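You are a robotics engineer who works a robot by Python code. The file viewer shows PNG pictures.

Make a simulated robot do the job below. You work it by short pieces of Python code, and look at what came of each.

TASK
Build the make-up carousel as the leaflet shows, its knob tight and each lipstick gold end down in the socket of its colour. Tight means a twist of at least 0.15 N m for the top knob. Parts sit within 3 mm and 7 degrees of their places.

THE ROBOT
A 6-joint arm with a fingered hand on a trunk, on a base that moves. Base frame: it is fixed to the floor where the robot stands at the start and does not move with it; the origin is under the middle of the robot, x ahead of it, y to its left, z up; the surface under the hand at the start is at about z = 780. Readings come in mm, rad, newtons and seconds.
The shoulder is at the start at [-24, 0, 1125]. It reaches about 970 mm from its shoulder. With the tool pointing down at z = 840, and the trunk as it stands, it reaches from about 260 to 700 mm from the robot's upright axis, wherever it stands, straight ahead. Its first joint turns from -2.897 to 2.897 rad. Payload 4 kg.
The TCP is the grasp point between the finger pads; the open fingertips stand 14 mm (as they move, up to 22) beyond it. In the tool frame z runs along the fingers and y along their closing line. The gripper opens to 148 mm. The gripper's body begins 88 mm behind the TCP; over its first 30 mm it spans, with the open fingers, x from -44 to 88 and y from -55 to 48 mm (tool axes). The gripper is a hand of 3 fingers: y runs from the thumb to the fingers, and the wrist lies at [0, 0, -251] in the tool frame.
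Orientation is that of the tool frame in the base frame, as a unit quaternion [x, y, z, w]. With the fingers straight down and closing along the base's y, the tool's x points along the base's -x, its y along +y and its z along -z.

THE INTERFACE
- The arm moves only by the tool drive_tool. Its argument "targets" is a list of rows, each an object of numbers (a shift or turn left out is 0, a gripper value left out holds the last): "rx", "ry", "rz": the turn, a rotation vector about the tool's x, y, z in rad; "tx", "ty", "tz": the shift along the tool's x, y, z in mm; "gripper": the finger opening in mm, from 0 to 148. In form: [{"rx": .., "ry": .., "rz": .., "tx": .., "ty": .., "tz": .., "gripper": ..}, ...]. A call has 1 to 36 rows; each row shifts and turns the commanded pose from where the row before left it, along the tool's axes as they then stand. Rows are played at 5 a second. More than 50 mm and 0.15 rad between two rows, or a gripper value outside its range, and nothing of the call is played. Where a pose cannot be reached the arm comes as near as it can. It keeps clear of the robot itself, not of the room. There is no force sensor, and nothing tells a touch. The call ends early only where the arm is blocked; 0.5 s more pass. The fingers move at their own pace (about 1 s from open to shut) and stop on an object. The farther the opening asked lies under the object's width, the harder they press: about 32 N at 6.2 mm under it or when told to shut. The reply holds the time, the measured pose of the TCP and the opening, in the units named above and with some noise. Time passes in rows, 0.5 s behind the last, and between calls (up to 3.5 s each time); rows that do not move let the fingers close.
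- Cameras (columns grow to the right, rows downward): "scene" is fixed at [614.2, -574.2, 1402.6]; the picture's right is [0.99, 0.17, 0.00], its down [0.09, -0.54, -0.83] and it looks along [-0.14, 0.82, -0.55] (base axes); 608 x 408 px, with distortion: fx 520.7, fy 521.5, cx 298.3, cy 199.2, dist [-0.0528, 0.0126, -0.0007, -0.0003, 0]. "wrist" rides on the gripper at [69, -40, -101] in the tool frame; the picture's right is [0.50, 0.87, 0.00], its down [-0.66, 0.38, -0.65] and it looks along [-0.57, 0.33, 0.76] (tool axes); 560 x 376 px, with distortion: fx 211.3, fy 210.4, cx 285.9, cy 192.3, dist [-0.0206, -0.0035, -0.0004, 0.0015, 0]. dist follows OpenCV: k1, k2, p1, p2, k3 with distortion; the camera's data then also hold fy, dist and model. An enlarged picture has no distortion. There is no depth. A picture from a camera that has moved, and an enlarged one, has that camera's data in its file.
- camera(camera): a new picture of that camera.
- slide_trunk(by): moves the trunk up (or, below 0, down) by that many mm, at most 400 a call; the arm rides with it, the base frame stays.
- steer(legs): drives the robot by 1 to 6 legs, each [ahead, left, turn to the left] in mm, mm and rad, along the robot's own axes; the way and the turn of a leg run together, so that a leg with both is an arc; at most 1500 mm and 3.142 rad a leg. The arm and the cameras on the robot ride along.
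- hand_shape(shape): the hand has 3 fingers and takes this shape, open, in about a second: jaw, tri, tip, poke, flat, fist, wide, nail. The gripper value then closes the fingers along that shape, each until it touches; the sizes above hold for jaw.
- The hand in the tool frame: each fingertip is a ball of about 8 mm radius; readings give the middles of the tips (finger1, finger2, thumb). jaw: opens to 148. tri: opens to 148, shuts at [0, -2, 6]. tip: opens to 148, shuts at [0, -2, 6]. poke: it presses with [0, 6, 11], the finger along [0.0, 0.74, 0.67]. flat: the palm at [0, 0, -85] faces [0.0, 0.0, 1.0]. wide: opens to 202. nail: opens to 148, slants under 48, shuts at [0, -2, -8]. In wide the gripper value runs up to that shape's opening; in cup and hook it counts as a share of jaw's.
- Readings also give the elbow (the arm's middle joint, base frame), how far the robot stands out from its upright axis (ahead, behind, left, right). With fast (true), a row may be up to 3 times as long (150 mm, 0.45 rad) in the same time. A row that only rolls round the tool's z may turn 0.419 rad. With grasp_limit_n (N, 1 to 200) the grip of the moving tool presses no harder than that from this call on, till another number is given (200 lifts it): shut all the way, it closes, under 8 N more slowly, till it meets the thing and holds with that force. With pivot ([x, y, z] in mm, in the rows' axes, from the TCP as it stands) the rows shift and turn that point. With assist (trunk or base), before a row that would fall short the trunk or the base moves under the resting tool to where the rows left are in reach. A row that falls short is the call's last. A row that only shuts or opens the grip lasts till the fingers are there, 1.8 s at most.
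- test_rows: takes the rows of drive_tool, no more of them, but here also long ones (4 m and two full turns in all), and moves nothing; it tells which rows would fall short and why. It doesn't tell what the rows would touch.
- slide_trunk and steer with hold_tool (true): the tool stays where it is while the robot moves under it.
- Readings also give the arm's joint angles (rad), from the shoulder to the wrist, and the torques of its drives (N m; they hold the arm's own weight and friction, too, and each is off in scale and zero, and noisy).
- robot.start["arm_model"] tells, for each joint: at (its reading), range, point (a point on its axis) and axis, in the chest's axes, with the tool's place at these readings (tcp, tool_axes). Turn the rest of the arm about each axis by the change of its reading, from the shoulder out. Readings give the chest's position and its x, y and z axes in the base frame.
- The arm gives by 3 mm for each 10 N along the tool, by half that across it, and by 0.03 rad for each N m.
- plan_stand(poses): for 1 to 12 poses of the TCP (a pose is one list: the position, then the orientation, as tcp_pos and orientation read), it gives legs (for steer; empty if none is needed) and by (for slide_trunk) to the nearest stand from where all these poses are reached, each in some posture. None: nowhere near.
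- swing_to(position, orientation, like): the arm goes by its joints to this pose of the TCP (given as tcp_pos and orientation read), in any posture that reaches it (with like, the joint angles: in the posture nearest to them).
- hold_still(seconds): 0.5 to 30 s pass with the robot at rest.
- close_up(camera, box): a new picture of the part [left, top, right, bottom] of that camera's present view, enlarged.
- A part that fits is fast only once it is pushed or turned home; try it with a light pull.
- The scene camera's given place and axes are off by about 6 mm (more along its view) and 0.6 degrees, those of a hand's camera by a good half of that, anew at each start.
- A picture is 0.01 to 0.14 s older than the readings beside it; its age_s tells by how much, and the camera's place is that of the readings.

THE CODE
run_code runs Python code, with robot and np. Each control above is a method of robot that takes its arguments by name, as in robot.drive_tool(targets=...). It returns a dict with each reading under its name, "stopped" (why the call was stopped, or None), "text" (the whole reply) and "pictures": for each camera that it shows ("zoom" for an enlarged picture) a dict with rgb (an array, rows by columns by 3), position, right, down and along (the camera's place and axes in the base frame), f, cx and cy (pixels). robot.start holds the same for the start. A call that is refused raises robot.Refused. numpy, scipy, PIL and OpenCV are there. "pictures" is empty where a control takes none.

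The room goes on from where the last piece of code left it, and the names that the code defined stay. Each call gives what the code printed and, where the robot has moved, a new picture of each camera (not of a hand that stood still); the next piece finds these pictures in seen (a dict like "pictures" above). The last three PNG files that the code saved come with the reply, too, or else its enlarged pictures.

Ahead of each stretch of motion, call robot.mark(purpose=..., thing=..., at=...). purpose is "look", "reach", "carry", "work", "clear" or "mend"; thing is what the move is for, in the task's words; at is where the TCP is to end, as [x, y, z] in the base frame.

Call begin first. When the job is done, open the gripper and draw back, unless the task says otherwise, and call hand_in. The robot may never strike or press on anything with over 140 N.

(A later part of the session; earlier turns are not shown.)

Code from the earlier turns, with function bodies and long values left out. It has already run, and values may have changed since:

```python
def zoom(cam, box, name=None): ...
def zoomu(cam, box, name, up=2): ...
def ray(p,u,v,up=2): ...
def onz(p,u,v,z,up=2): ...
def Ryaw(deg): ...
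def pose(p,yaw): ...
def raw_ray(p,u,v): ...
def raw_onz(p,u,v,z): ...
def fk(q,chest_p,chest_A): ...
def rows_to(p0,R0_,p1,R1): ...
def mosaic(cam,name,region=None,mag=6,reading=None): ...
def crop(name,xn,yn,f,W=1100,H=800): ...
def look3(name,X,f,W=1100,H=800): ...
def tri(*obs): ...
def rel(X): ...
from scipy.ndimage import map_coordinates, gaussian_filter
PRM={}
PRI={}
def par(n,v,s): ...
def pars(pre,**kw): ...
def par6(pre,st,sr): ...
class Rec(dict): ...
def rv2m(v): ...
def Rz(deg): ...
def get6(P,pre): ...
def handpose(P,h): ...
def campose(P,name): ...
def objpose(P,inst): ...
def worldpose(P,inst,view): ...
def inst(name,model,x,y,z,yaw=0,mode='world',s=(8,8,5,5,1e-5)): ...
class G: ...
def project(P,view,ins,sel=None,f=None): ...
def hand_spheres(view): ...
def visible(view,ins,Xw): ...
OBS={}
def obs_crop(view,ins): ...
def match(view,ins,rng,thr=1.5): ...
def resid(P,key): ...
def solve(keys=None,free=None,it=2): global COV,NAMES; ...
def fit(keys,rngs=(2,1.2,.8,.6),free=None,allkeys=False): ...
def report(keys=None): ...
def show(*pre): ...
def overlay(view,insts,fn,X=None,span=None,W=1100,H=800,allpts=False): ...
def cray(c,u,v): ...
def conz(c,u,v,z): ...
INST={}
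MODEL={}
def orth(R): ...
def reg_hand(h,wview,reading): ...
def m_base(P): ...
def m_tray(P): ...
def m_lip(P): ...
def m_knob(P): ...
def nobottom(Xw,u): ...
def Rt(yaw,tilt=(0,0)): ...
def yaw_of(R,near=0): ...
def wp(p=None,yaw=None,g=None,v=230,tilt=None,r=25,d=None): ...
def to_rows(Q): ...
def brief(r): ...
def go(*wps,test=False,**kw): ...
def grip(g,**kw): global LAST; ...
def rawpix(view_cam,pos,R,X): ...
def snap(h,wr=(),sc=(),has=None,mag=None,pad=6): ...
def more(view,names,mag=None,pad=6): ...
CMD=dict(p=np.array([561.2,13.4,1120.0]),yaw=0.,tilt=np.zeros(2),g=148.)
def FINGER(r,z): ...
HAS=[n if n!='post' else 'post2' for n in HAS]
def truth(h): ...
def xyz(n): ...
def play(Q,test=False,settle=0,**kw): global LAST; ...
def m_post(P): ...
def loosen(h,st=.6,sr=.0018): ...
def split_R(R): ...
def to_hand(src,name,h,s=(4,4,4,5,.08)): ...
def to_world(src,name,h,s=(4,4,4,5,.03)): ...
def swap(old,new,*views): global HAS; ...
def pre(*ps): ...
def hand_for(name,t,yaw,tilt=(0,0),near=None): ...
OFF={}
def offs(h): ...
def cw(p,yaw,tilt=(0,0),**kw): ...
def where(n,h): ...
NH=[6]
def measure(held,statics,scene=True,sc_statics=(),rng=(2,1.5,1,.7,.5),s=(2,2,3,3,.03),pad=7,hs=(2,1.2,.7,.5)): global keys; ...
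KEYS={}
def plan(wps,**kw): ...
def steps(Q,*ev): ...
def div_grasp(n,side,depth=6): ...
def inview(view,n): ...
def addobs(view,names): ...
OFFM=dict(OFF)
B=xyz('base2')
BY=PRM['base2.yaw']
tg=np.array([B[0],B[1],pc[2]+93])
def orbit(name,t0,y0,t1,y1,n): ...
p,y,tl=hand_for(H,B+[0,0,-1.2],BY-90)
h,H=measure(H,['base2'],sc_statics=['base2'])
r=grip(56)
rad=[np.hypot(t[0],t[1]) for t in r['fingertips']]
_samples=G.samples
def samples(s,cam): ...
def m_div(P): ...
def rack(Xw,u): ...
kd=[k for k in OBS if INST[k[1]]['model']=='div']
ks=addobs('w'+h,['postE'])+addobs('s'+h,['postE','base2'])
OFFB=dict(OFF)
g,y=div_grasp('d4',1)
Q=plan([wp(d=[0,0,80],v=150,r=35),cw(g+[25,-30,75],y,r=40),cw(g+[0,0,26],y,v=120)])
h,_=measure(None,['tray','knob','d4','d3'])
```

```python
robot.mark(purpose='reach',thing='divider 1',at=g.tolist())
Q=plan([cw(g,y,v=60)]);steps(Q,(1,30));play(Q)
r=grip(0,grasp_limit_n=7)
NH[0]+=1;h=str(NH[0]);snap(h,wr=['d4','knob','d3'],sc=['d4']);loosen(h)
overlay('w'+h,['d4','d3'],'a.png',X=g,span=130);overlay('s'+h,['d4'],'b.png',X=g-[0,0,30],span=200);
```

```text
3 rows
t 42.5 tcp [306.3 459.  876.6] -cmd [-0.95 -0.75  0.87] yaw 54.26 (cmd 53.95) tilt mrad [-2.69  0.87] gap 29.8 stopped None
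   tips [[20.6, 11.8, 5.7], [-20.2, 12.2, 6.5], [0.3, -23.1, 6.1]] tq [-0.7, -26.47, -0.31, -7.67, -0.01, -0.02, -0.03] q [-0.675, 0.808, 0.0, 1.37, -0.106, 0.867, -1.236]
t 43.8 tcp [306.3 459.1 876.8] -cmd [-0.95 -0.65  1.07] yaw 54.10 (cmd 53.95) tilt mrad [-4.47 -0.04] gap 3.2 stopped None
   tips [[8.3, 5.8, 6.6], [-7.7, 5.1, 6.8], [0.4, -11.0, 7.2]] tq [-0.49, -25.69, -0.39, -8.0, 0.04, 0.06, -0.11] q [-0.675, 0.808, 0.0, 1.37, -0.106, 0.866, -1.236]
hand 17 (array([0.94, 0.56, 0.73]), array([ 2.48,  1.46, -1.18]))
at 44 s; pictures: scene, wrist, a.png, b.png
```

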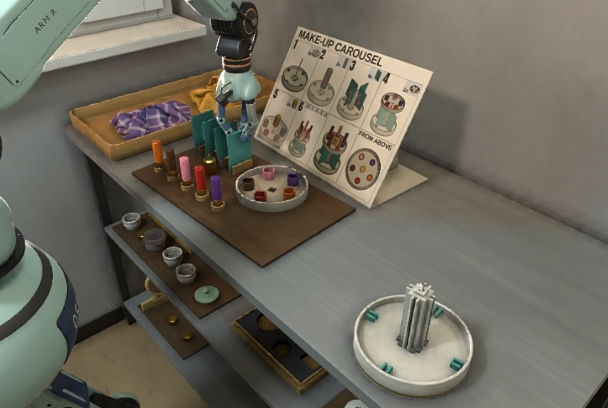

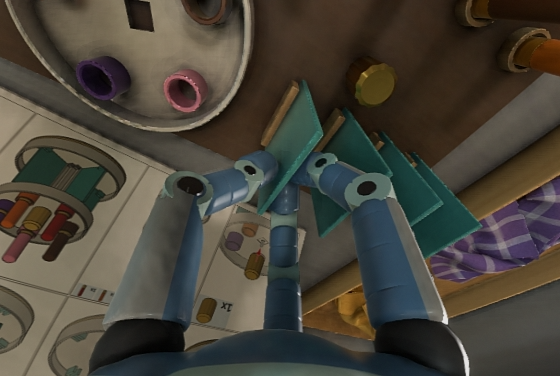

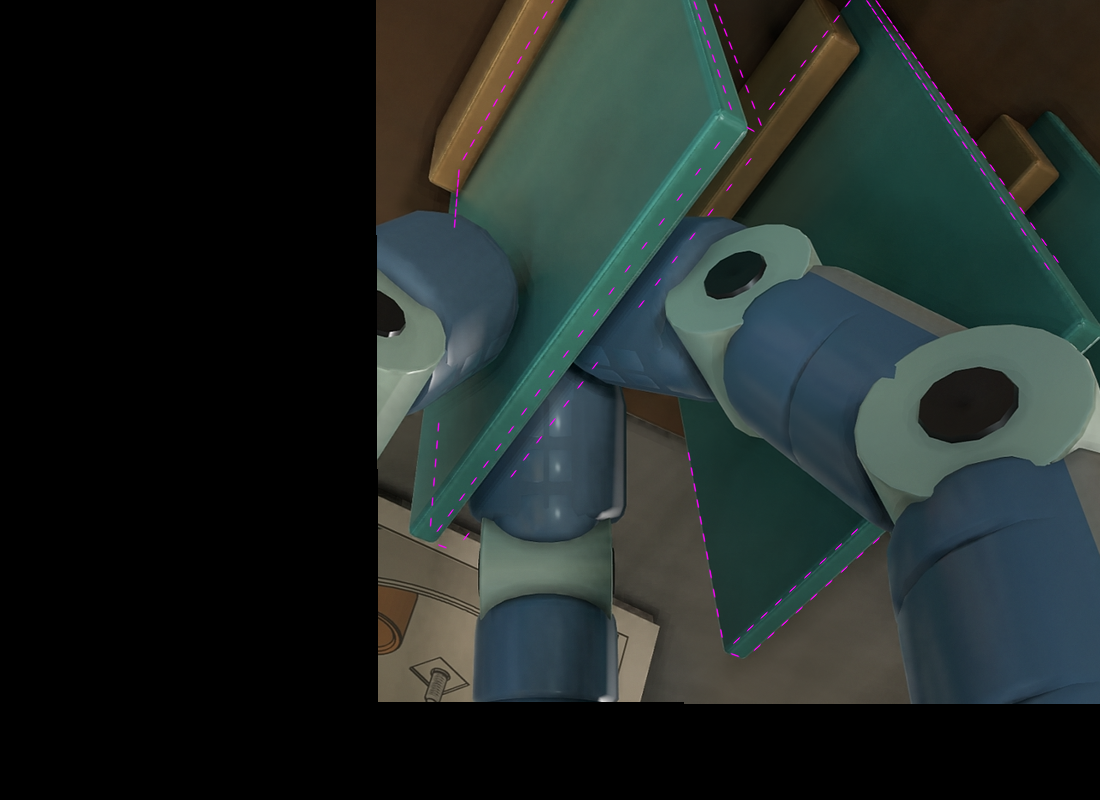

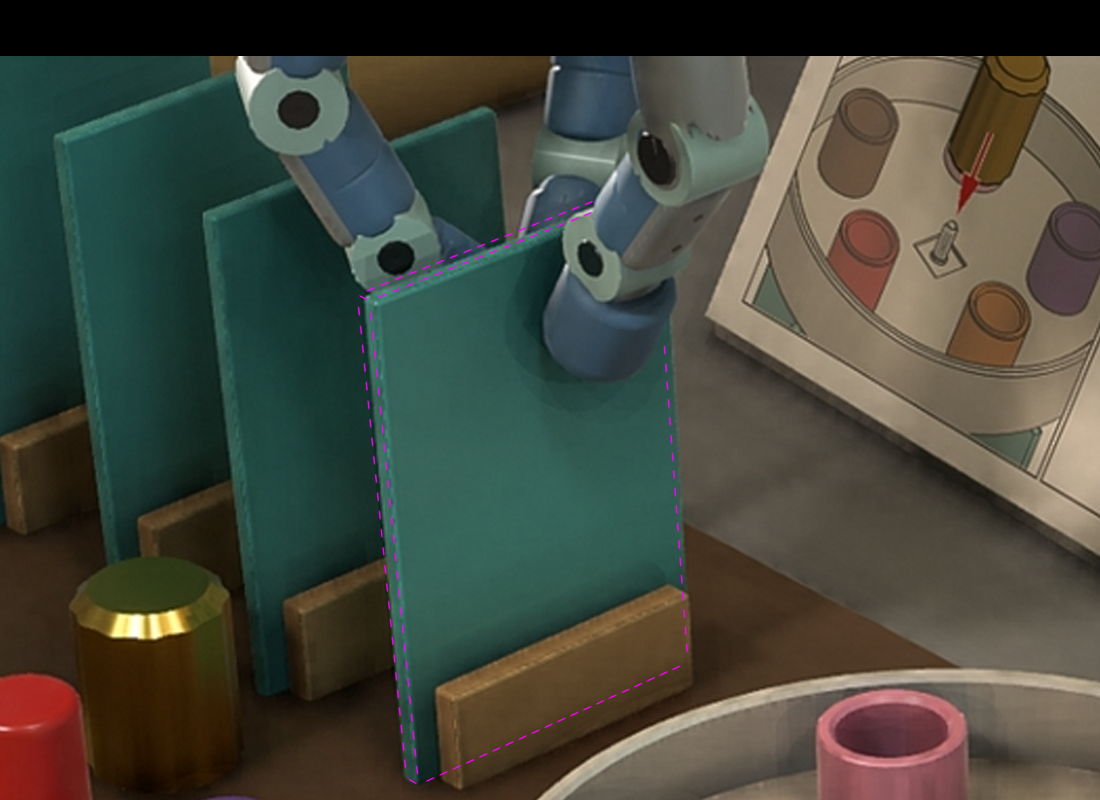

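```python
def held_div(h,n):
    ks=addobs('w'+h,[s for s in ['knob','d3','d2','d1'] if s!=n and s in HAS])
    for k in ks:
        if k[1][0]=='d': OBS[k]['excl']=rack
    if ks: fit(ks,(1.5,1,.6),free=pre('h_'+h))
    H=n+'@'+h;to_hand(n,H,h,s=(2,3,2,3,.04));swap(n,H,'w'+h,'s'+h)
    kh=addobs('w'+h,[H])+addobs('s'+h,[H])
    for k in kh: OBS[k]['excl']=rack
    fit(kh,(3,2.5,2,1.5,1,.6,.5),free=pre(H));report(ks+kh);show(H);return H
H=held_div(h,'d4');overlay('w'+h,[H],'c.png',X=g,span=130)
POST='postE';BASE='base2'
def slot(k,zb,gap=.8):
    """place of a divider's foot (middle) at height zb over the floor, and its yaw"""
    t,R=objpose(PRM,POST);b=xyz(BASE);th=PRM[BASE+'.yaw']+90*k
    a=t+R@(Rz(th-PRM[POST+'.yaw']-((th-PRM[POST+'.yaw']+45)%90-45))@[17,0,min(100,zb+10)]);o=b+Rz(th)@[72,0,0]
    u=(o-a)[:2];u/=np.linalg.norm(u);c=a[:2]+u*(13+gap+PRM['D.w']-17)
    return np.r_[c,b[2]+zb],np.degrees(np.arctan2(u[1],u[0]))
def nearyaw(y,psi): return y+180*round((psi-y)/180)
def div_hand(H,k,zb,psi,gap=.8):
    t,y=slot(k,zb,gap);return hand_for(H,t,nearyaw(y,psi))
def div_err(H,h,k):
    t,R=worldpose(PRM,H,'w'+h);zb=t[2]-xyz(BASE)[2];t0,y0=slot(k,zb);A=Rz(y0);s=np.sign((A.T@R)[0,0]);w=PRM['D.w']
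    f=lambda x,z:(A.T@(t+R@[s*x,0,z]-t0)-[x,0,z]).round(2)
    print('foot over floor %.2f; error (radial, side, up): inner foot'%zb,f(-w+3,0),'outer foot',f(w-6,0),'inner top',f(-w+3,98))
OFFM=dict(OFF);OFF.update(OFFB)
p,y,tl=div_hand(H,0,106,59);print(p,y,tl)
robot.mark(purpose='carry',thing='divider 1',at=p.tolist())
W=[wp(d=[0,0,90],v=110,r=50),cw(p+[-45,55,30],y,tl,r=45),cw(p,y,tl,v=100)]
go(*W,test=True);go(*W,settle=2)
h,H=measure(H,[BASE,POST],rng=(4,3,2,1.5,1,.7,.5),s=(2,4,3,3,.06));div_err(H,h,0)
overlay('w'+h,[H,POST,BASE],'a.png',X=B+[15,25,130],span=170);overlay('s'+h,[H,POST],'b.png',X=B+[20,30,150],span=200);
```

```text
('w17', 'knob') 61 of 64 med 0.47 px = 0.06 mm
('w17', 'd3') 65 of 86 med 0.23 px = 0.03 mm
('w17', 'd2') 14 of 57 med 0.73 px = 0.11 mm
numpy/_core/fromnumeric.py:3860: RuntimeWarning: Mean of empty slice.
  return _methods._mean(a, axis=axis, dtype=dtype,
numpy/_core/_methods.py:144: RuntimeWarning: invalid value encountered in scalar divide
  ret = ret.dtype.type(ret / rcount)
('w17', 'd1') 0 of 20 med nan px = nan mm
('w17', 'd4@17') 57 of 104 med 0.21 px = 0.03 mm
('s17', 'd4@17') 68 of 109 med 0.50 px = 0.19 mm
d4@17 x=-4.04(0.37) y=1.44(0.46) z=-94.51(0.16) yaw=-1.19(0.09) ax=0.0041(0.0044) ay=-0.0127(0.0034)
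[716.79  26.34 997.83] 59.84588736989322 [-0.01  0.  ]
20 rows every row is in reach
fingertips at the last pose, as now bent (base frame): [[706.0, 21.0, 993.0], [715.0, 34.0, 992.0], [726.0, 19.0, 992.0]]
22 rows
t 48.4 tcp [715.2  26.  998.9] -cmd [0.7  0.75 2.36] yaw 59.84 (cmd 59.64) tilt mrad [-18.37   7.88] gap 2.3 stopped None
   tips [[6.0, 4.7, 4.3], [-5.8, 4.8, 5.6], [0.1, -9.7, 6.0]] tq [1.91, -26.63, -0.54, -9.0, -0.07, -0.04, -0.04] q [0.332, 0.721, 0.0, 1.114, 0.03, 1.196, -2.417]
hand 18 (array([-0.48,  1.08,  0.46]), array([1.48, 1.94, 0.63]))
d4@18 at [712.1   20.62 908.12] yaw 59.84 tilt mrad [0.09 5.01]
d4@18 x=-4.85(0.11) y=-0.03(0.07) z=-90.64(0.27) yaw=-0.01(0.07) ax=0.0043(0.0007) ay=-0.0177(0.0013)
('w18', 'base2') 224 of 296 med 0.52 px = 0.10 mm
('w18', 'postE') 253 of 255 med 0.62 px = 0.10 mm
('w18', 'd4@18') 100 of 116 med 0.48 px = 0.06 mm
('s18', 'd4@18') 73 of 122 med 0.40 px = 0.09 mm
true-cmd [0.92 1.16 2.1 ] yaw 0.21 tilt mrad [-2.03  1.23]
foot over floor 110.74; error (radial, side, up): inner foot [-2.05 -0.51  0.07] outer foot [-2.07  0.65 -0.06] inner top [-1.81 -0.93  0.07]
at 48 s; pictures: scene, wrist, c.png, a.png, b.png
```

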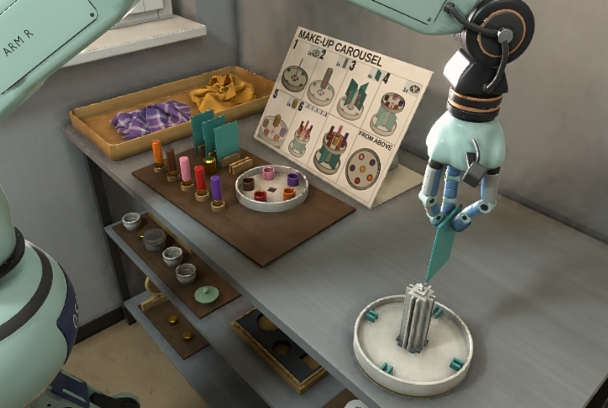

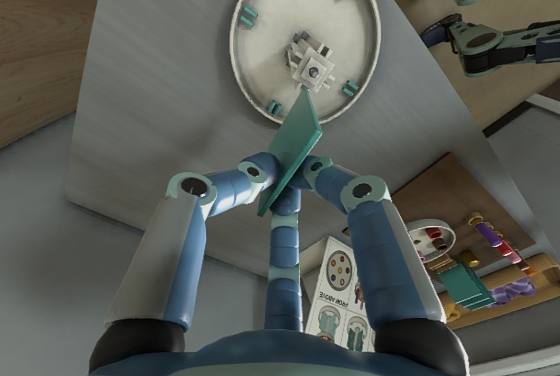

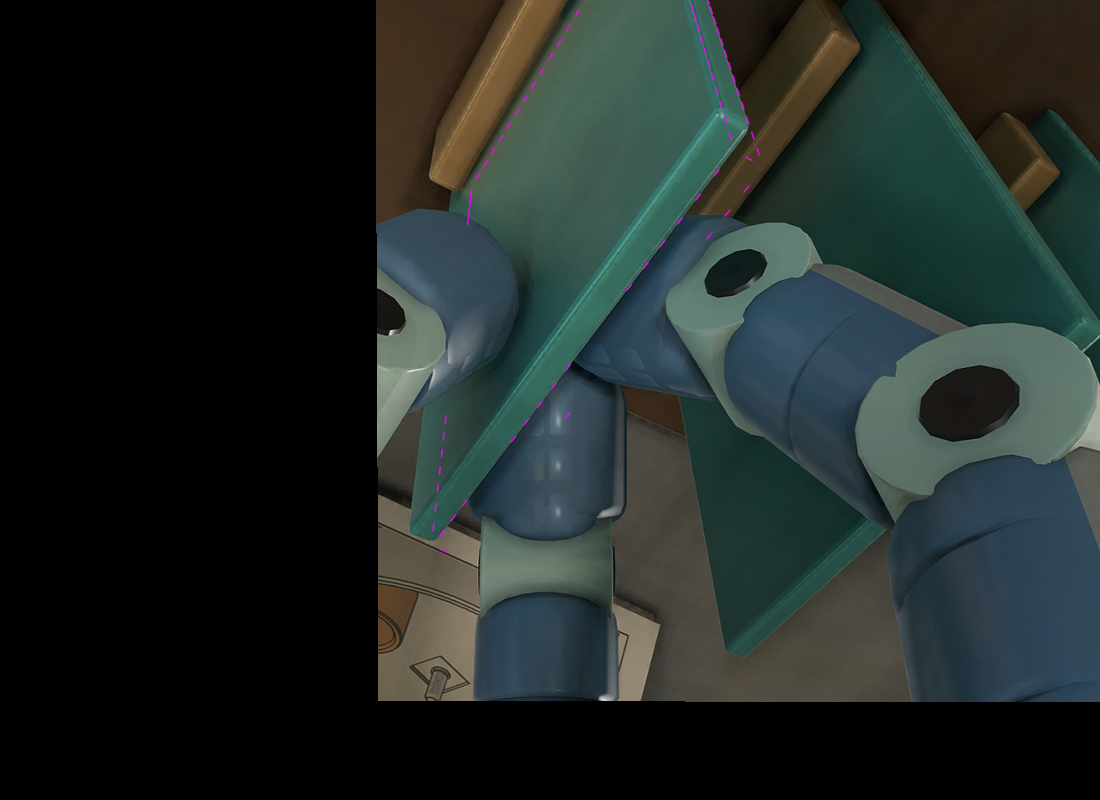

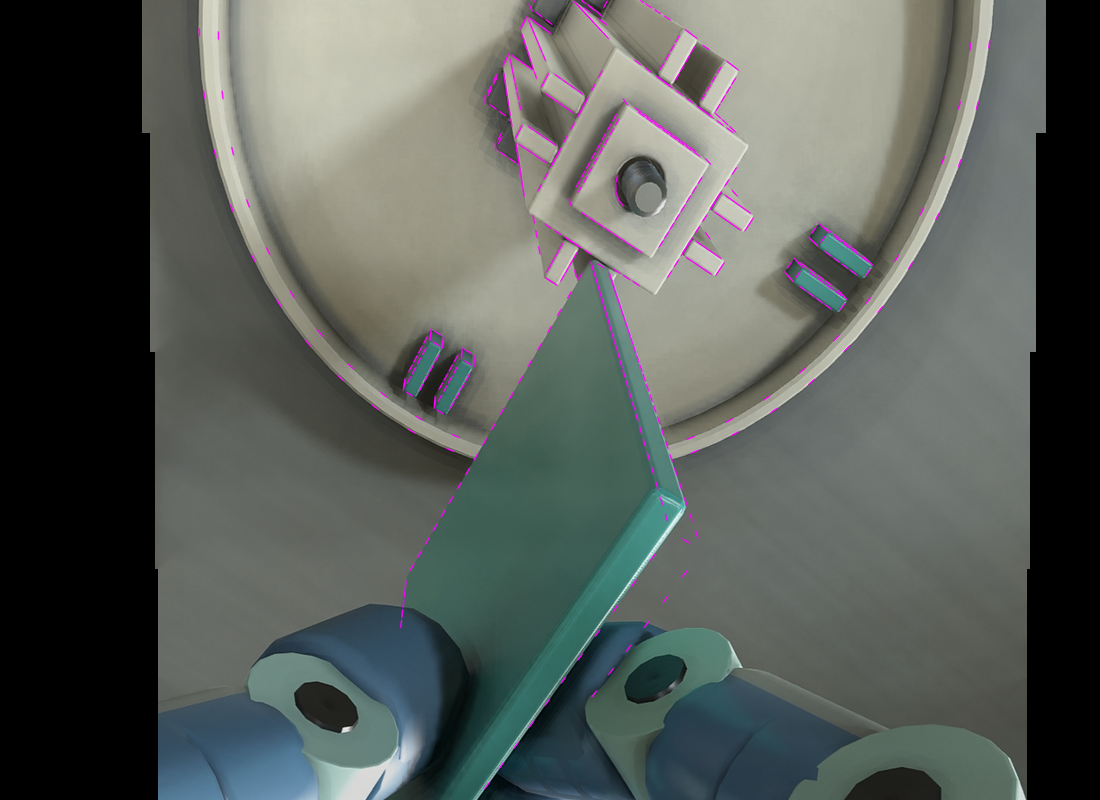

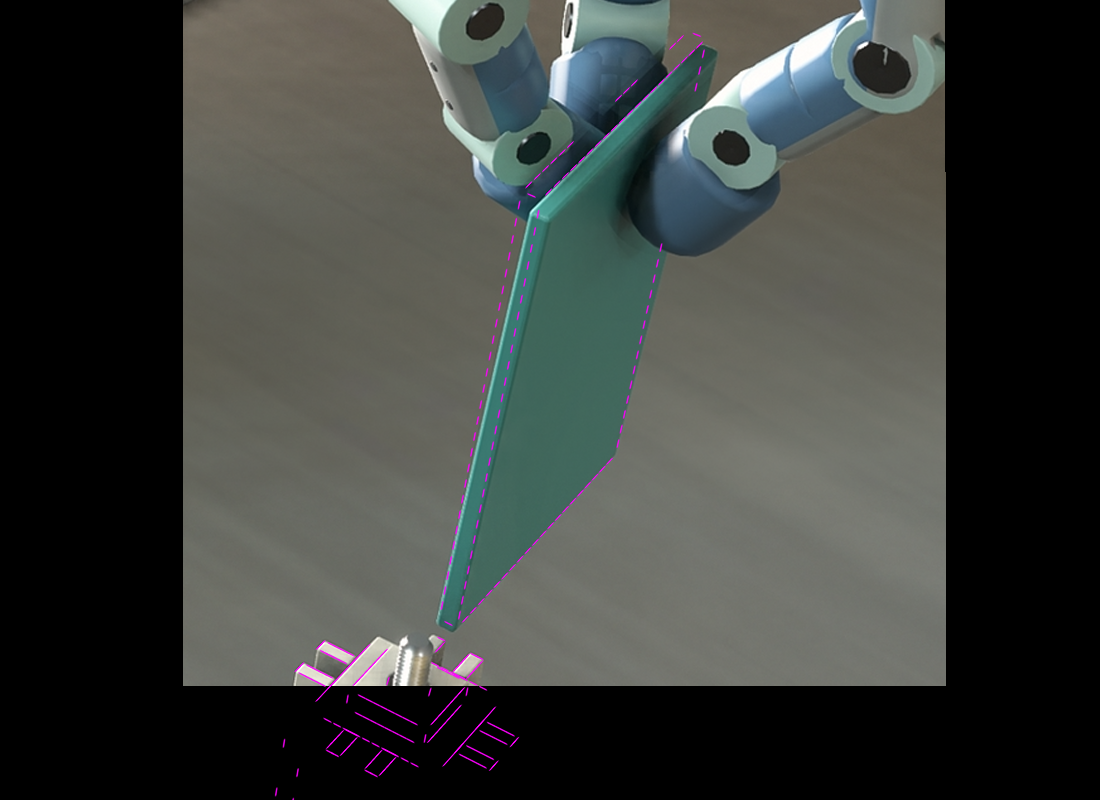

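```python
_match=match
def tealness(rgb):
    x=gaussian_filter(rgb.astype(np.float32),(.7,.7,0));R_,G_,B_=x[...,0],x[...,1],x[...,2]
    return np.clip(((G_-R_)/(G_+R_+10)-.11)/.08,0,1)*np.clip((G_-B_+1)/(.06*G_+2),0,1)
def sil_flags(view,ins):
    cp,_=campose(PRM,view);t,R=worldpose(PRM,ins,view);cam=R.T@(cp-t);c,h,r,n=MODEL['div'](PRM).rb[0];F=[]
    for ax in range(3):
        o=[i for i in range(3) if i!=ax]
        for a in(-1,1):
            for b in(-1,1):
                v=cam-c;F+=[(a*v[o[0]]-h[o[0]]+r)*(b*v[o[1]]-h[o[1]]+r)<0]*n[ax]
    return np.array(F)
def match(view,ins,rng,thr=1.5):
    if INST[ins]['model']!='div': return _match(view,ins,rng,thr)
    F=sil_flags(view,ins)
    if rng<.9:
        _match(view,ins,rng,thr);o=OBS[(view,ins)];o['w']=o['w']*np.where(F[o['sel']],1,.15);return
    o=OBS.setdefault((view,ins),{})
    if 'c' not in o: o['c']=obs_crop(view,ins)
    c=o['c']
    if 'T' not in c: c['T']=tealness(c['rgb'])
    x,tn,Xw,dep=project(PRM,view,ins);vis=visible(view,ins,Xw)&(dep>20)&F
    u=x*c['f']+[c['cx'],c['cy']];n=np.c_[-tn[:,1],tn[:,0]];n*=np.sign(((u-u.mean(0))*n).sum(1))[:,None];Rpx=max(2.,rng*c['f']/np.median(dep))
    s=np.arange(-Rpx-4,Rpx+4.01,.5);q=u[:,None,:]+n[:,None,:]*s[None,:,None];pr=map_coordinates(c['T'],[q[...,1],q[...,0]],order=1,mode='nearest')
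    cs=np.cumsum(pr,1);k=7;gr=((cs[:,k:-k]-cs[:,:-2*k])-(cs[:,2*k:]-cs[:,k:-k]))/k;s=s[k:-k]+.25
    j=(gr*np.exp(-.5*(s/(Rpx*1.5))**2)).argmax(1);i=np.arange(len(j))
    ok=vis&(gr[i,j]>.55)&(map_coordinates(c['m'],[u[:,1],u[:,0]],order=0)>.5)
    if 'excl' in o: ok&=~o['excl'](Xw,u)
    sel=np.where(ok)[0];q=u+n*s[j][:,None]
    o.update(sel=sel,q=((q-[c['cx'],c['cy']])/c['f'])[sel],n=n[sel],w=np.ones(len(sel)),vis=vis,rng=Rpx,mm=np.median(dep)/c['f'])
for k in [k for k in OBS if k[1]=='d4@17']: del OBS[k]
for a in ['x','y','z']: PRI[H+'.'+a]=(PRI[H+'.'+a][0],6)
kh=[('w'+h,H),('s'+h,H)];fit(kh,(5,4,3,2,1.2,.7,.5),free=pre(H));report(kh);show(H);div_err(H,h,0)
overlay('w'+h,[H,POST,BASE],'a.png',X=B+[15,25,150],span=190);overlay('s'+h,[H,POST],'b.png',X=B+[20,30,150],span=200);
```

```text
('w18', 'd4@18') 123 of 125 med 0.59 px = 0.07 mm
('s18', 'd4@18') 131 of 132 med 0.53 px = 0.12 mm
d4@18 x=-4.81(0.11) y=0.07(0.06) z=-90.88(0.18) yaw=-0.16(0.06) ax=0.0410(0.0006) ay=-0.0416(0.0014)
foot over floor 110.49; error (radial, side, up): inner foot [-2.02 -0.3  -0.63] outer foot [-2.04  0.66  0.56] inner top [-4.05 -4.37 -0.73]
at 48 s; pictures: a.png, b.png
```

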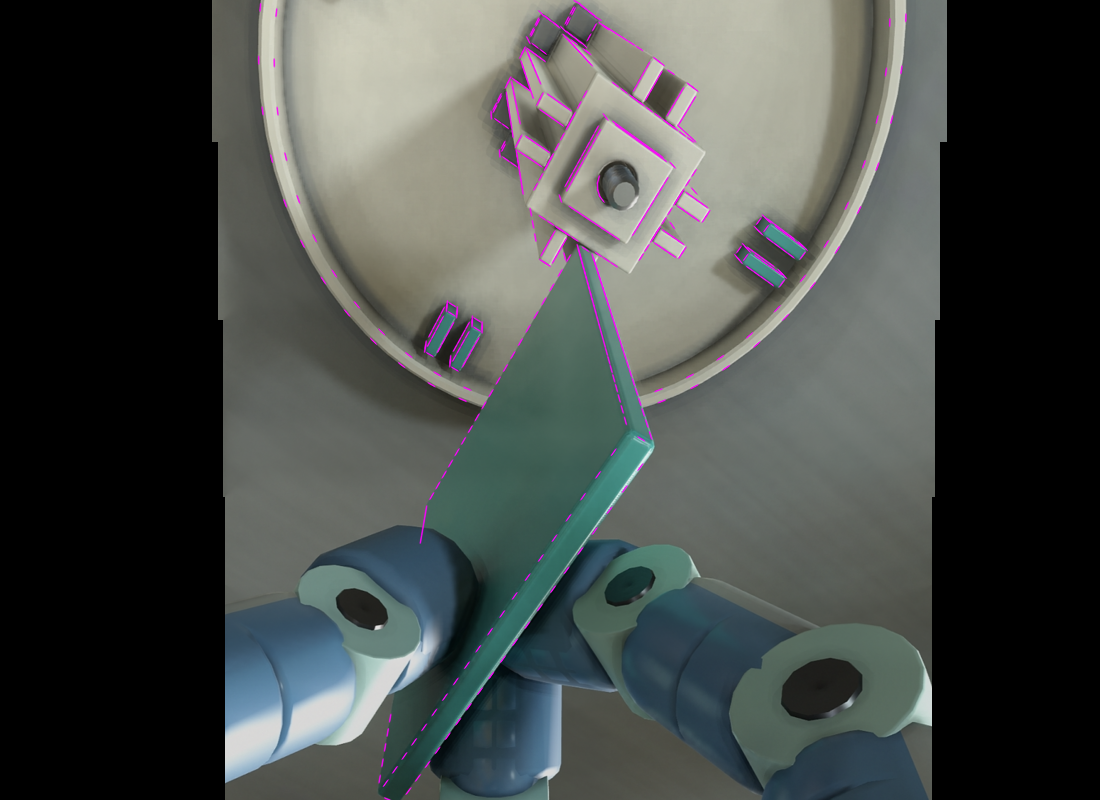

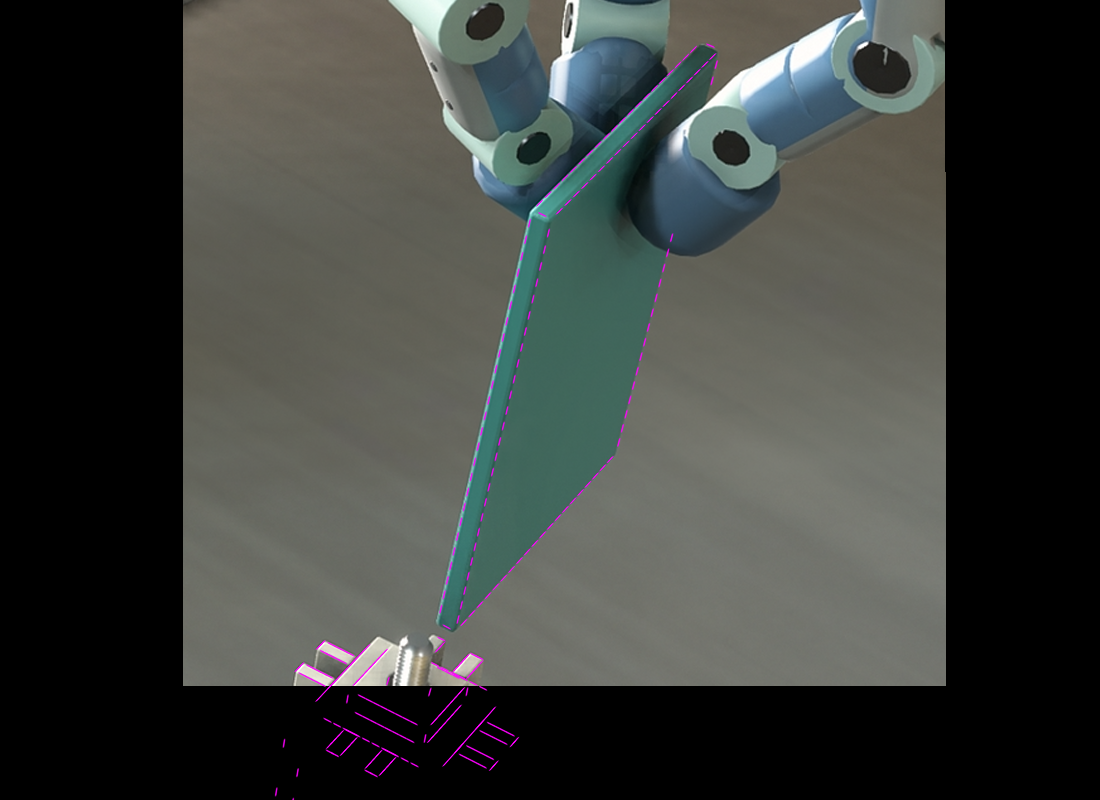

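```python
p,y,tl=div_hand(H,0,103,59,gap=1.8);print(p,y,tl)
robot.mark(purpose='carry',thing='divider 1',at=p.tolist())
go(cw(p,y,tl,v=25),settle=1)
h,H=measure(H,[BASE,POST],rng=(3,2,1.2,.7,.5),s=(3,4,3,3,.06));div_err(H,h,0)
overlay('w'+h,[H,POST,BASE],'a.png',X=B+[12,20,105],span=100);overlay('s'+h,[H,POST],'b.png',X=B+[20,30,140],span=200);
```

```text
[715.1   32.43 990.91] 58.81689155942428 [-0.06 -0.01]
5 rows
t 49.5 tcp [716.5  32.6 991.5] -cmd [2.32 1.33 2.69] yaw 58.57 (cmd 58.60) tilt mrad [-51.01 -19.43] gap 2.3 stopped None
   tips [[6.0, 4.7, 4.3], [-5.8, 4.8, 5.6], [0.1, -9.7, 6.0]] tq [1.98, -26.89, -0.5, -8.74, -0.14, -0.05, -0.05] q [0.305, 0.717, 0.0, 1.14, -0.017, 1.152, -2.349]
hand 19 (array([-2.05,  1.4 , -0.16]), array([-0.94,  0.39, -0.2 ]))
d4@19 at [714.56  24.64 899.72] yaw 58.18 tilt mrad [ 4.55 -3.12]
d4@19 x=-4.51(0.11) y=0.41(0.06) z=-91.51(0.19) yaw=-0.39(0.06) ax=0.0422(0.0006) ay=-0.0417(0.0014)
('w19', 'base2') 218 of 291 med 0.46 px = 0.09 mm
('w19', 'postE') 259 of 259 med 0.45 px = 0.07 mm
('w19', 'd4@19') 122 of 124 med 0.34 px = 0.04 mm
('s19', 'd4@19') 129 of 131 med 0.29 px = 0.07 mm
true-cmd [1.5  1.85 2.13] yaw -0.03 tilt mrad [ 1.75 -2.61]
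foot over floor 102.35; error (radial, side, up): inner foot [ 2.65  0.33 -0.16] outer foot [ 2.65 -0.13  0.15] inner top [ 2.11  0.36 -0.16]
at 50 s; pictures: scene, wrist, a.png, b.png
```

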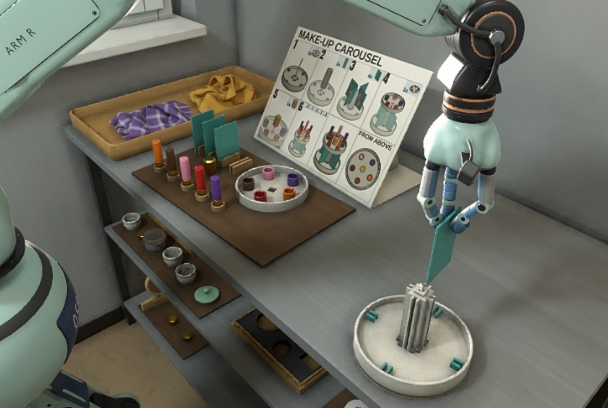

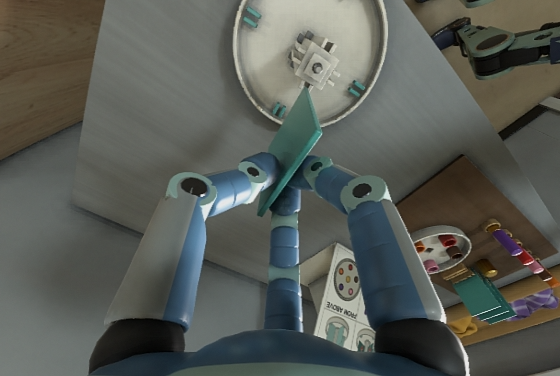

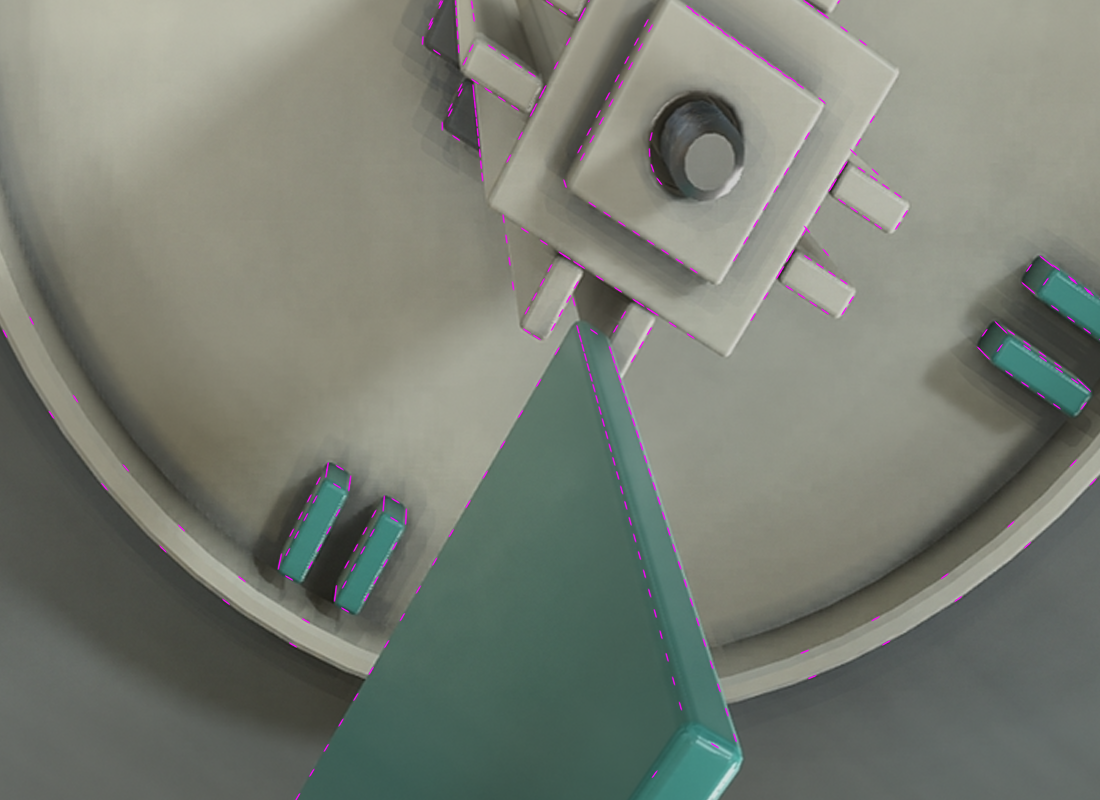

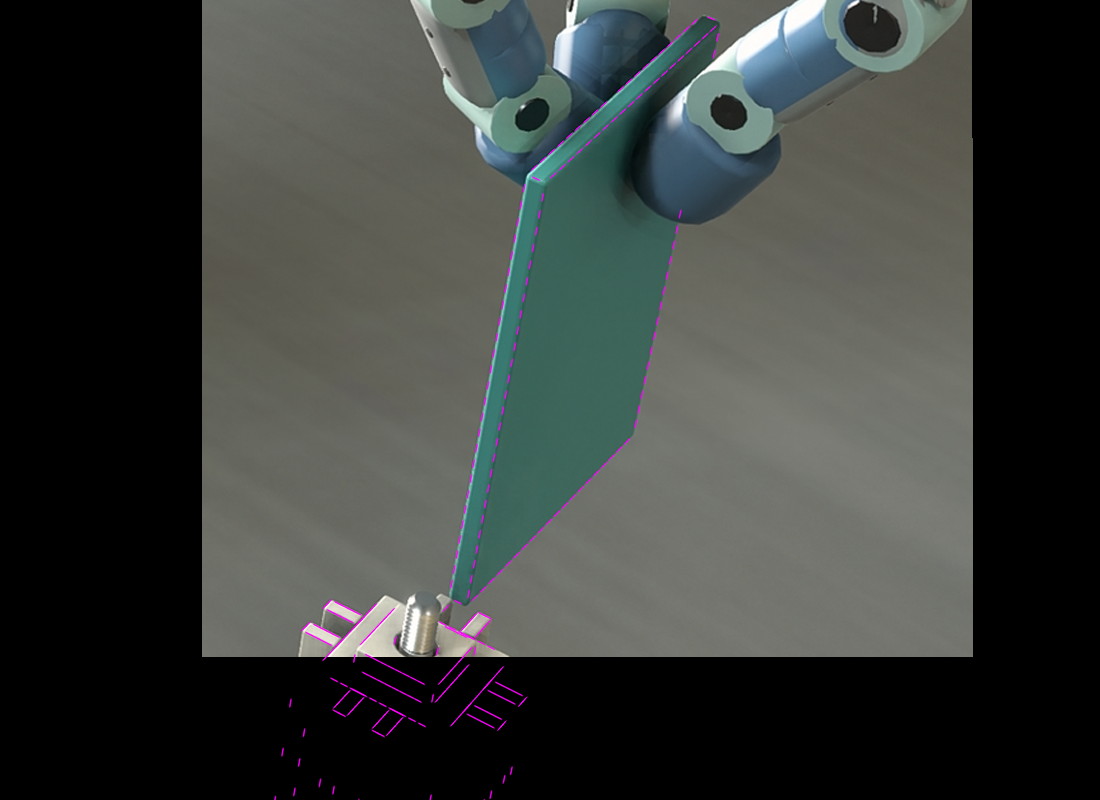

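```python
p,y,tl=div_hand(H,0,92,59,gap=2)
robot.mark(purpose='carry',thing='divider 1',at=(p-[0,0,92]).tolist())
go(cw(p,y,tl,v=16))
h,H=measure(H,[BASE,POST],rng=(3,2,1.2,.7,.5),s=(3,4,3,3,.06));div_err(H,h,0)
overlay('w'+h,[H,POST,BASE],'a.png',X=B+[12,20,105],span=100);
```

```text
4 rows
t 50.8 tcp [715.9  30.4 980.2] -cmd [ 2.19 -0.01  1.78] yaw 59.08 (cmd 59.08) tilt mrad [-60.3  -11.19] gap 2.3 stopped None
   tips [[6.0, 4.7, 4.3], [-5.8, 4.8, 5.6], [0.1, -9.7, 6.0]] tq [2.03, -26.47, -0.25, -8.79, -0.01, -0.06, -0.11] q [0.305, 0.728, 0.0, 1.15, -0.023, 1.138, -2.356]
hand 20 (array([-2.75,  1.4 ,  1.77]), array([ 2.48, -2.04, -0.34]))
d4@20 at [713.25  21.88 890.33] yaw 59.65 tilt mrad [0.46 4.62]
d4@20 x=-4.72(0.13) y=0.12(0.07) z=-90.89(0.20) yaw=0.55(0.07) ax=0.0448(0.0006) ay=-0.0435(0.0015)
('w20', 'base2') 218 of 289 med 0.42 px = 0.08 mm
('w20', 'postE') 244 of 245 med 0.56 px = 0.08 mm
('w20', 'd4@20') 116 of 118 med 0.66 px = 0.08 mm
('s20', 'd4@20') 121 of 123 med 0.37 px = 0.09 mm
true-cmd [1.04 0.89 2.42] yaw 0.02 tilt mrad [-0.6   0.65]
foot over floor 92.95; error (radial, side, up): inner foot [-0.39 -0.74  0.06] outer foot [-0.39  0.22 -0.05] inner top [-0.19 -1.15  0.06]
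at 51 s; pictures: scene, wrist, a.png
```

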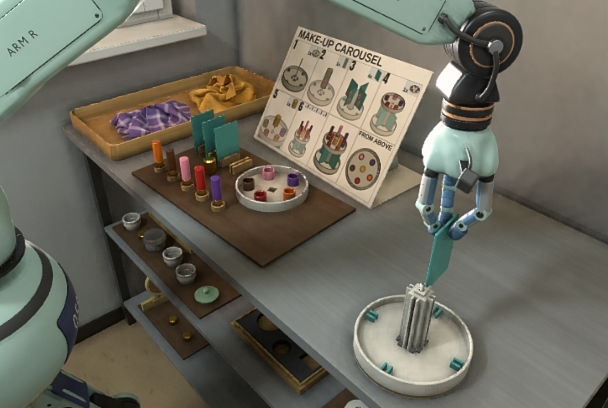

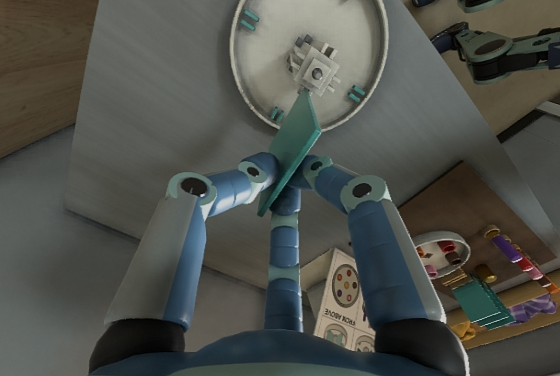

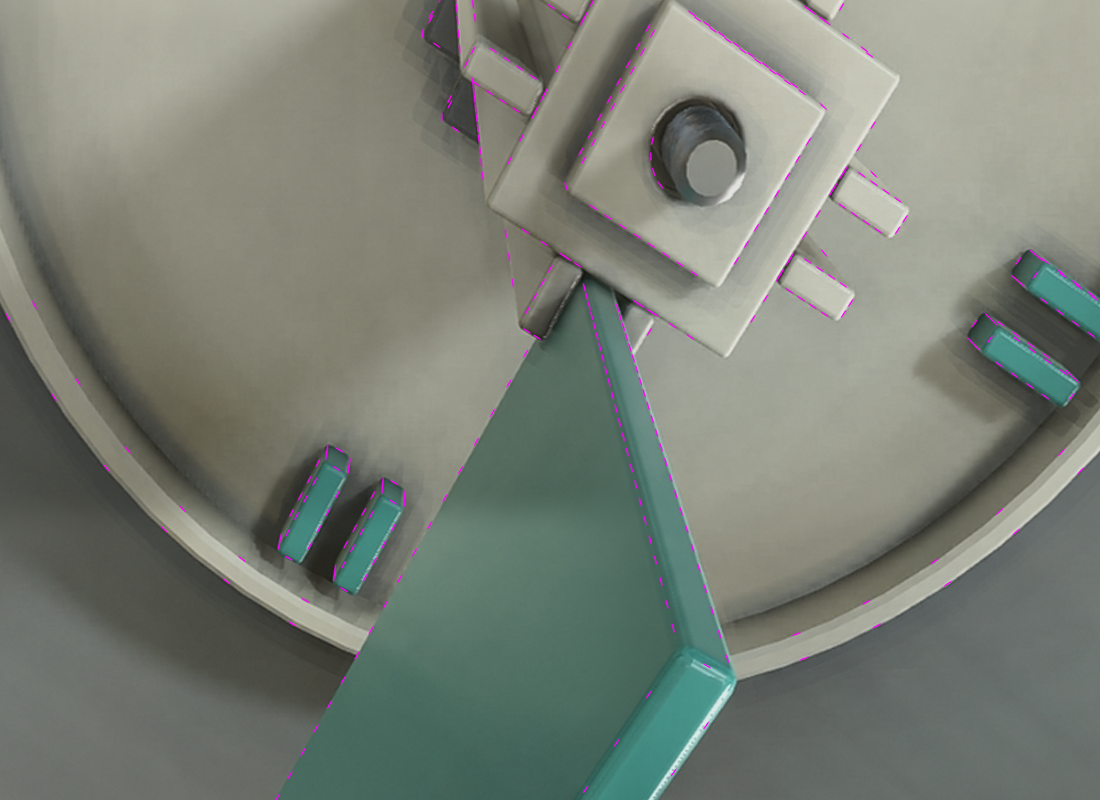

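```python
OFF.update(p=np.array([1.5,1.1,1.6]),tilt=np.array([0,-.001]))
p,y,tl=div_hand(H,0,14,59,gap=1.8)
go(cw(p,y,tl,v=60),settle=1)
h,H=measure(H,[BASE,POST],rng=(3,2,1.2,.7,.5),s=(3,4,3,3,.06));div_err(H,h,0)
overlay('w'+h,[H,POST,BASE],'a.png',X=B+[22,35,65],span=150);overlay('s'+h,[H,POST,BASE],'b.png',X=B+[20,30,60],span=200);
```

```text
9 rows
t 52.8 tcp [713.6  31.3 902.9] -cmd [ 0.12 -0.17  2.6 ] yaw 58.15 (cmd 58.11) tilt mrad [-59.02 -21.38] gap 2.3 stopped None
   tips [[6.0, 4.7, 4.3], [-5.8, 4.8, 5.6], [0.1, -9.7, 6.0]] tq [2.09, -26.51, -0.37, -7.9, 0.02, -0.03, -0.16] q [0.298, 0.824, 0.0, 1.204, -0.028, 0.983, -2.327]
hand 21 (array([1.63, 1.2 , 0.56]), array([0.58, 2.89, 0.32]))
d4@21 at [712.91  21.35 813.67] yaw 58.39 tilt mrad [ 4.71 -0.53]
d4@21 x=-6.04(0.29) y=-0.13(0.08) z=-89.67(0.22) yaw=0.23(0.07) ax=0.0453(0.0006) ay=-0.0446(0.0027)
('w21', 'base2') 183 of 260 med 0.51 px = 0.07 mm
('w21', 'postE') 231 of 231 med 0.57 px = 0.06 mm
('w21', 'd4@21') 70 of 72 med 0.56 px = 0.07 mm
('s21', 'd4@21') 57 of 60 med 0.63 px = 0.16 mm
true-cmd [1.11 0.2  2.64] yaw 0.05 tilt mrad [ 3.54 -1.45]
foot over floor 16.29; error (radial, side, up): inner foot [-0.95 -0.05 -0.13] outer foot [-0.95 -0.33  0.11] inner top [-1.37 -0.24 -0.13]
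at 53 s; pictures: scene, wrist, a.png, b.png
```

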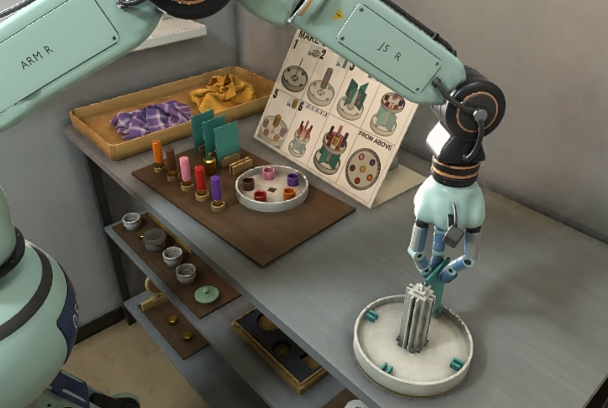

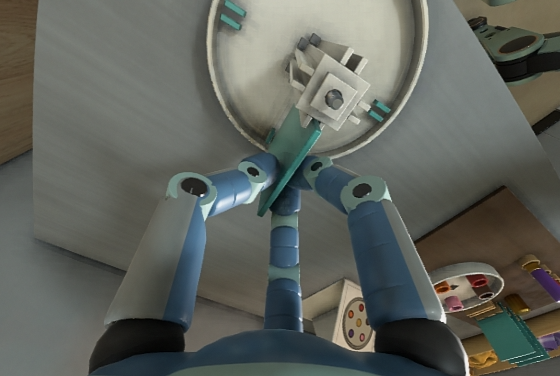

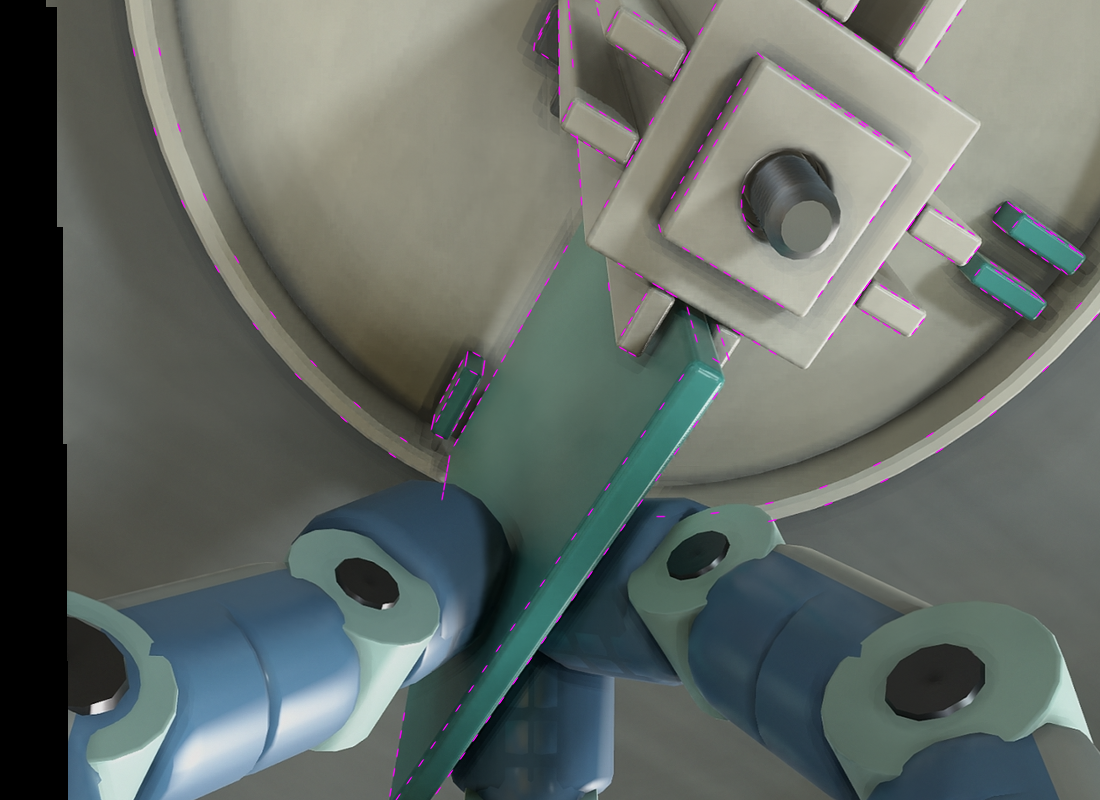

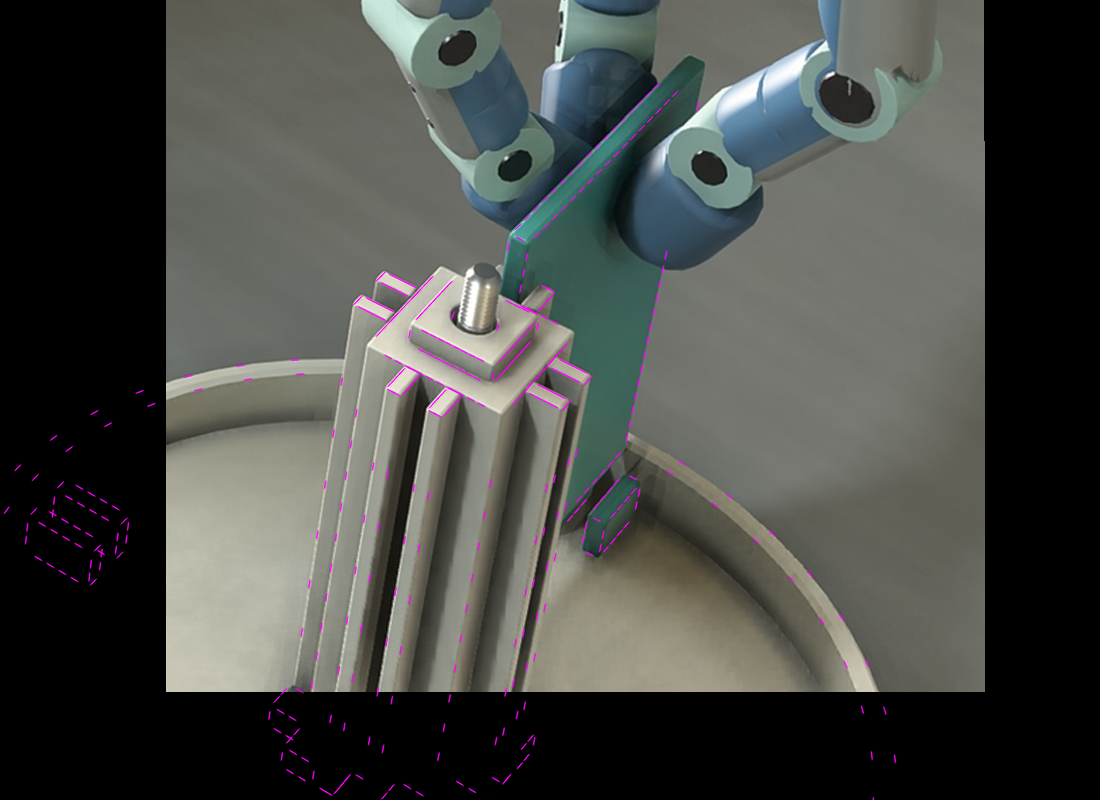

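```python
robot.mark(purpose='work',thing='divider 1',at=(CMD['p']+OFF['p']-[0,0,15.5]).tolist())
go(wp(d=Rz(59)@[0,.25,-18],v=20),settle=1)
for a in ['x','y','z','yaw','ax','ay']: PRM[H+'.'+a]=PRM['d4@20.'+a]
h,H=measure(H,[BASE,POST],rng=(1.5,1.2,.7,.5),s=(.7,1,1,2,.02));div_err(H,h,0)
overlay('w'+h,[H,POST,BASE],'a.png',X=B+[22,35,65],span=150);overlay('s'+h,[H,POST,BASE],'b.png',X=B+[20,30,60],span=200);
```

```text
7 rows
t 54.3 tcp [714.4  32.4 888.3] -cmd [1.13 0.81 6.  ] yaw 58.15 (cmd 58.11) tilt mrad [-58.05 -23.13] gap 2.5 stopped None
   tips [[6.0, 4.7, 4.3], [-5.8, 4.8, 5.6], [0.1, -9.7, 6.0]] tq [1.41, -23.35, -0.31, -5.81, 0.09, 0.0, -0.04] q [0.297, 0.848, 0.0, 1.206, -0.028, 0.956, -2.325]
hand 22 (array([ 0.37,  0.72, -0.51]), array([-0.13,  2.03, -2.05]))
d4@22 at [713.27  23.08 796.87] yaw 58.55 tilt mrad [-4.85  3.8 ]
d4@22 x=-5.05(0.33) y=0.64(0.08) z=-90.69(0.27) yaw=0.39(0.08) ax=0.0463(0.0007) ay=-0.0340(0.0030)
('w22', 'base2') 167 of 247 med 0.50 px = 0.06 mm
('w22', 'postE') 244 of 244 med 0.45 px = 0.05 mm
('w22', 'd4@22') 56 of 58 med 0.35 px = 0.04 mm
('s22', 'd4@22') 41 of 41 med 0.90 px = 0.22 mm
true-cmd [1.6  0.7  4.92] yaw 0.06 tilt mrad [ 2.45 -3.56]
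foot over floor -0.50; error (radial, side, up): inner foot [0.72 0.47 0.18] outer foot [ 0.72  0.33 -0.16] inner top [1.32 0.39 0.18]
at 54 s; pictures: scene, wrist, a.png, b.png
```

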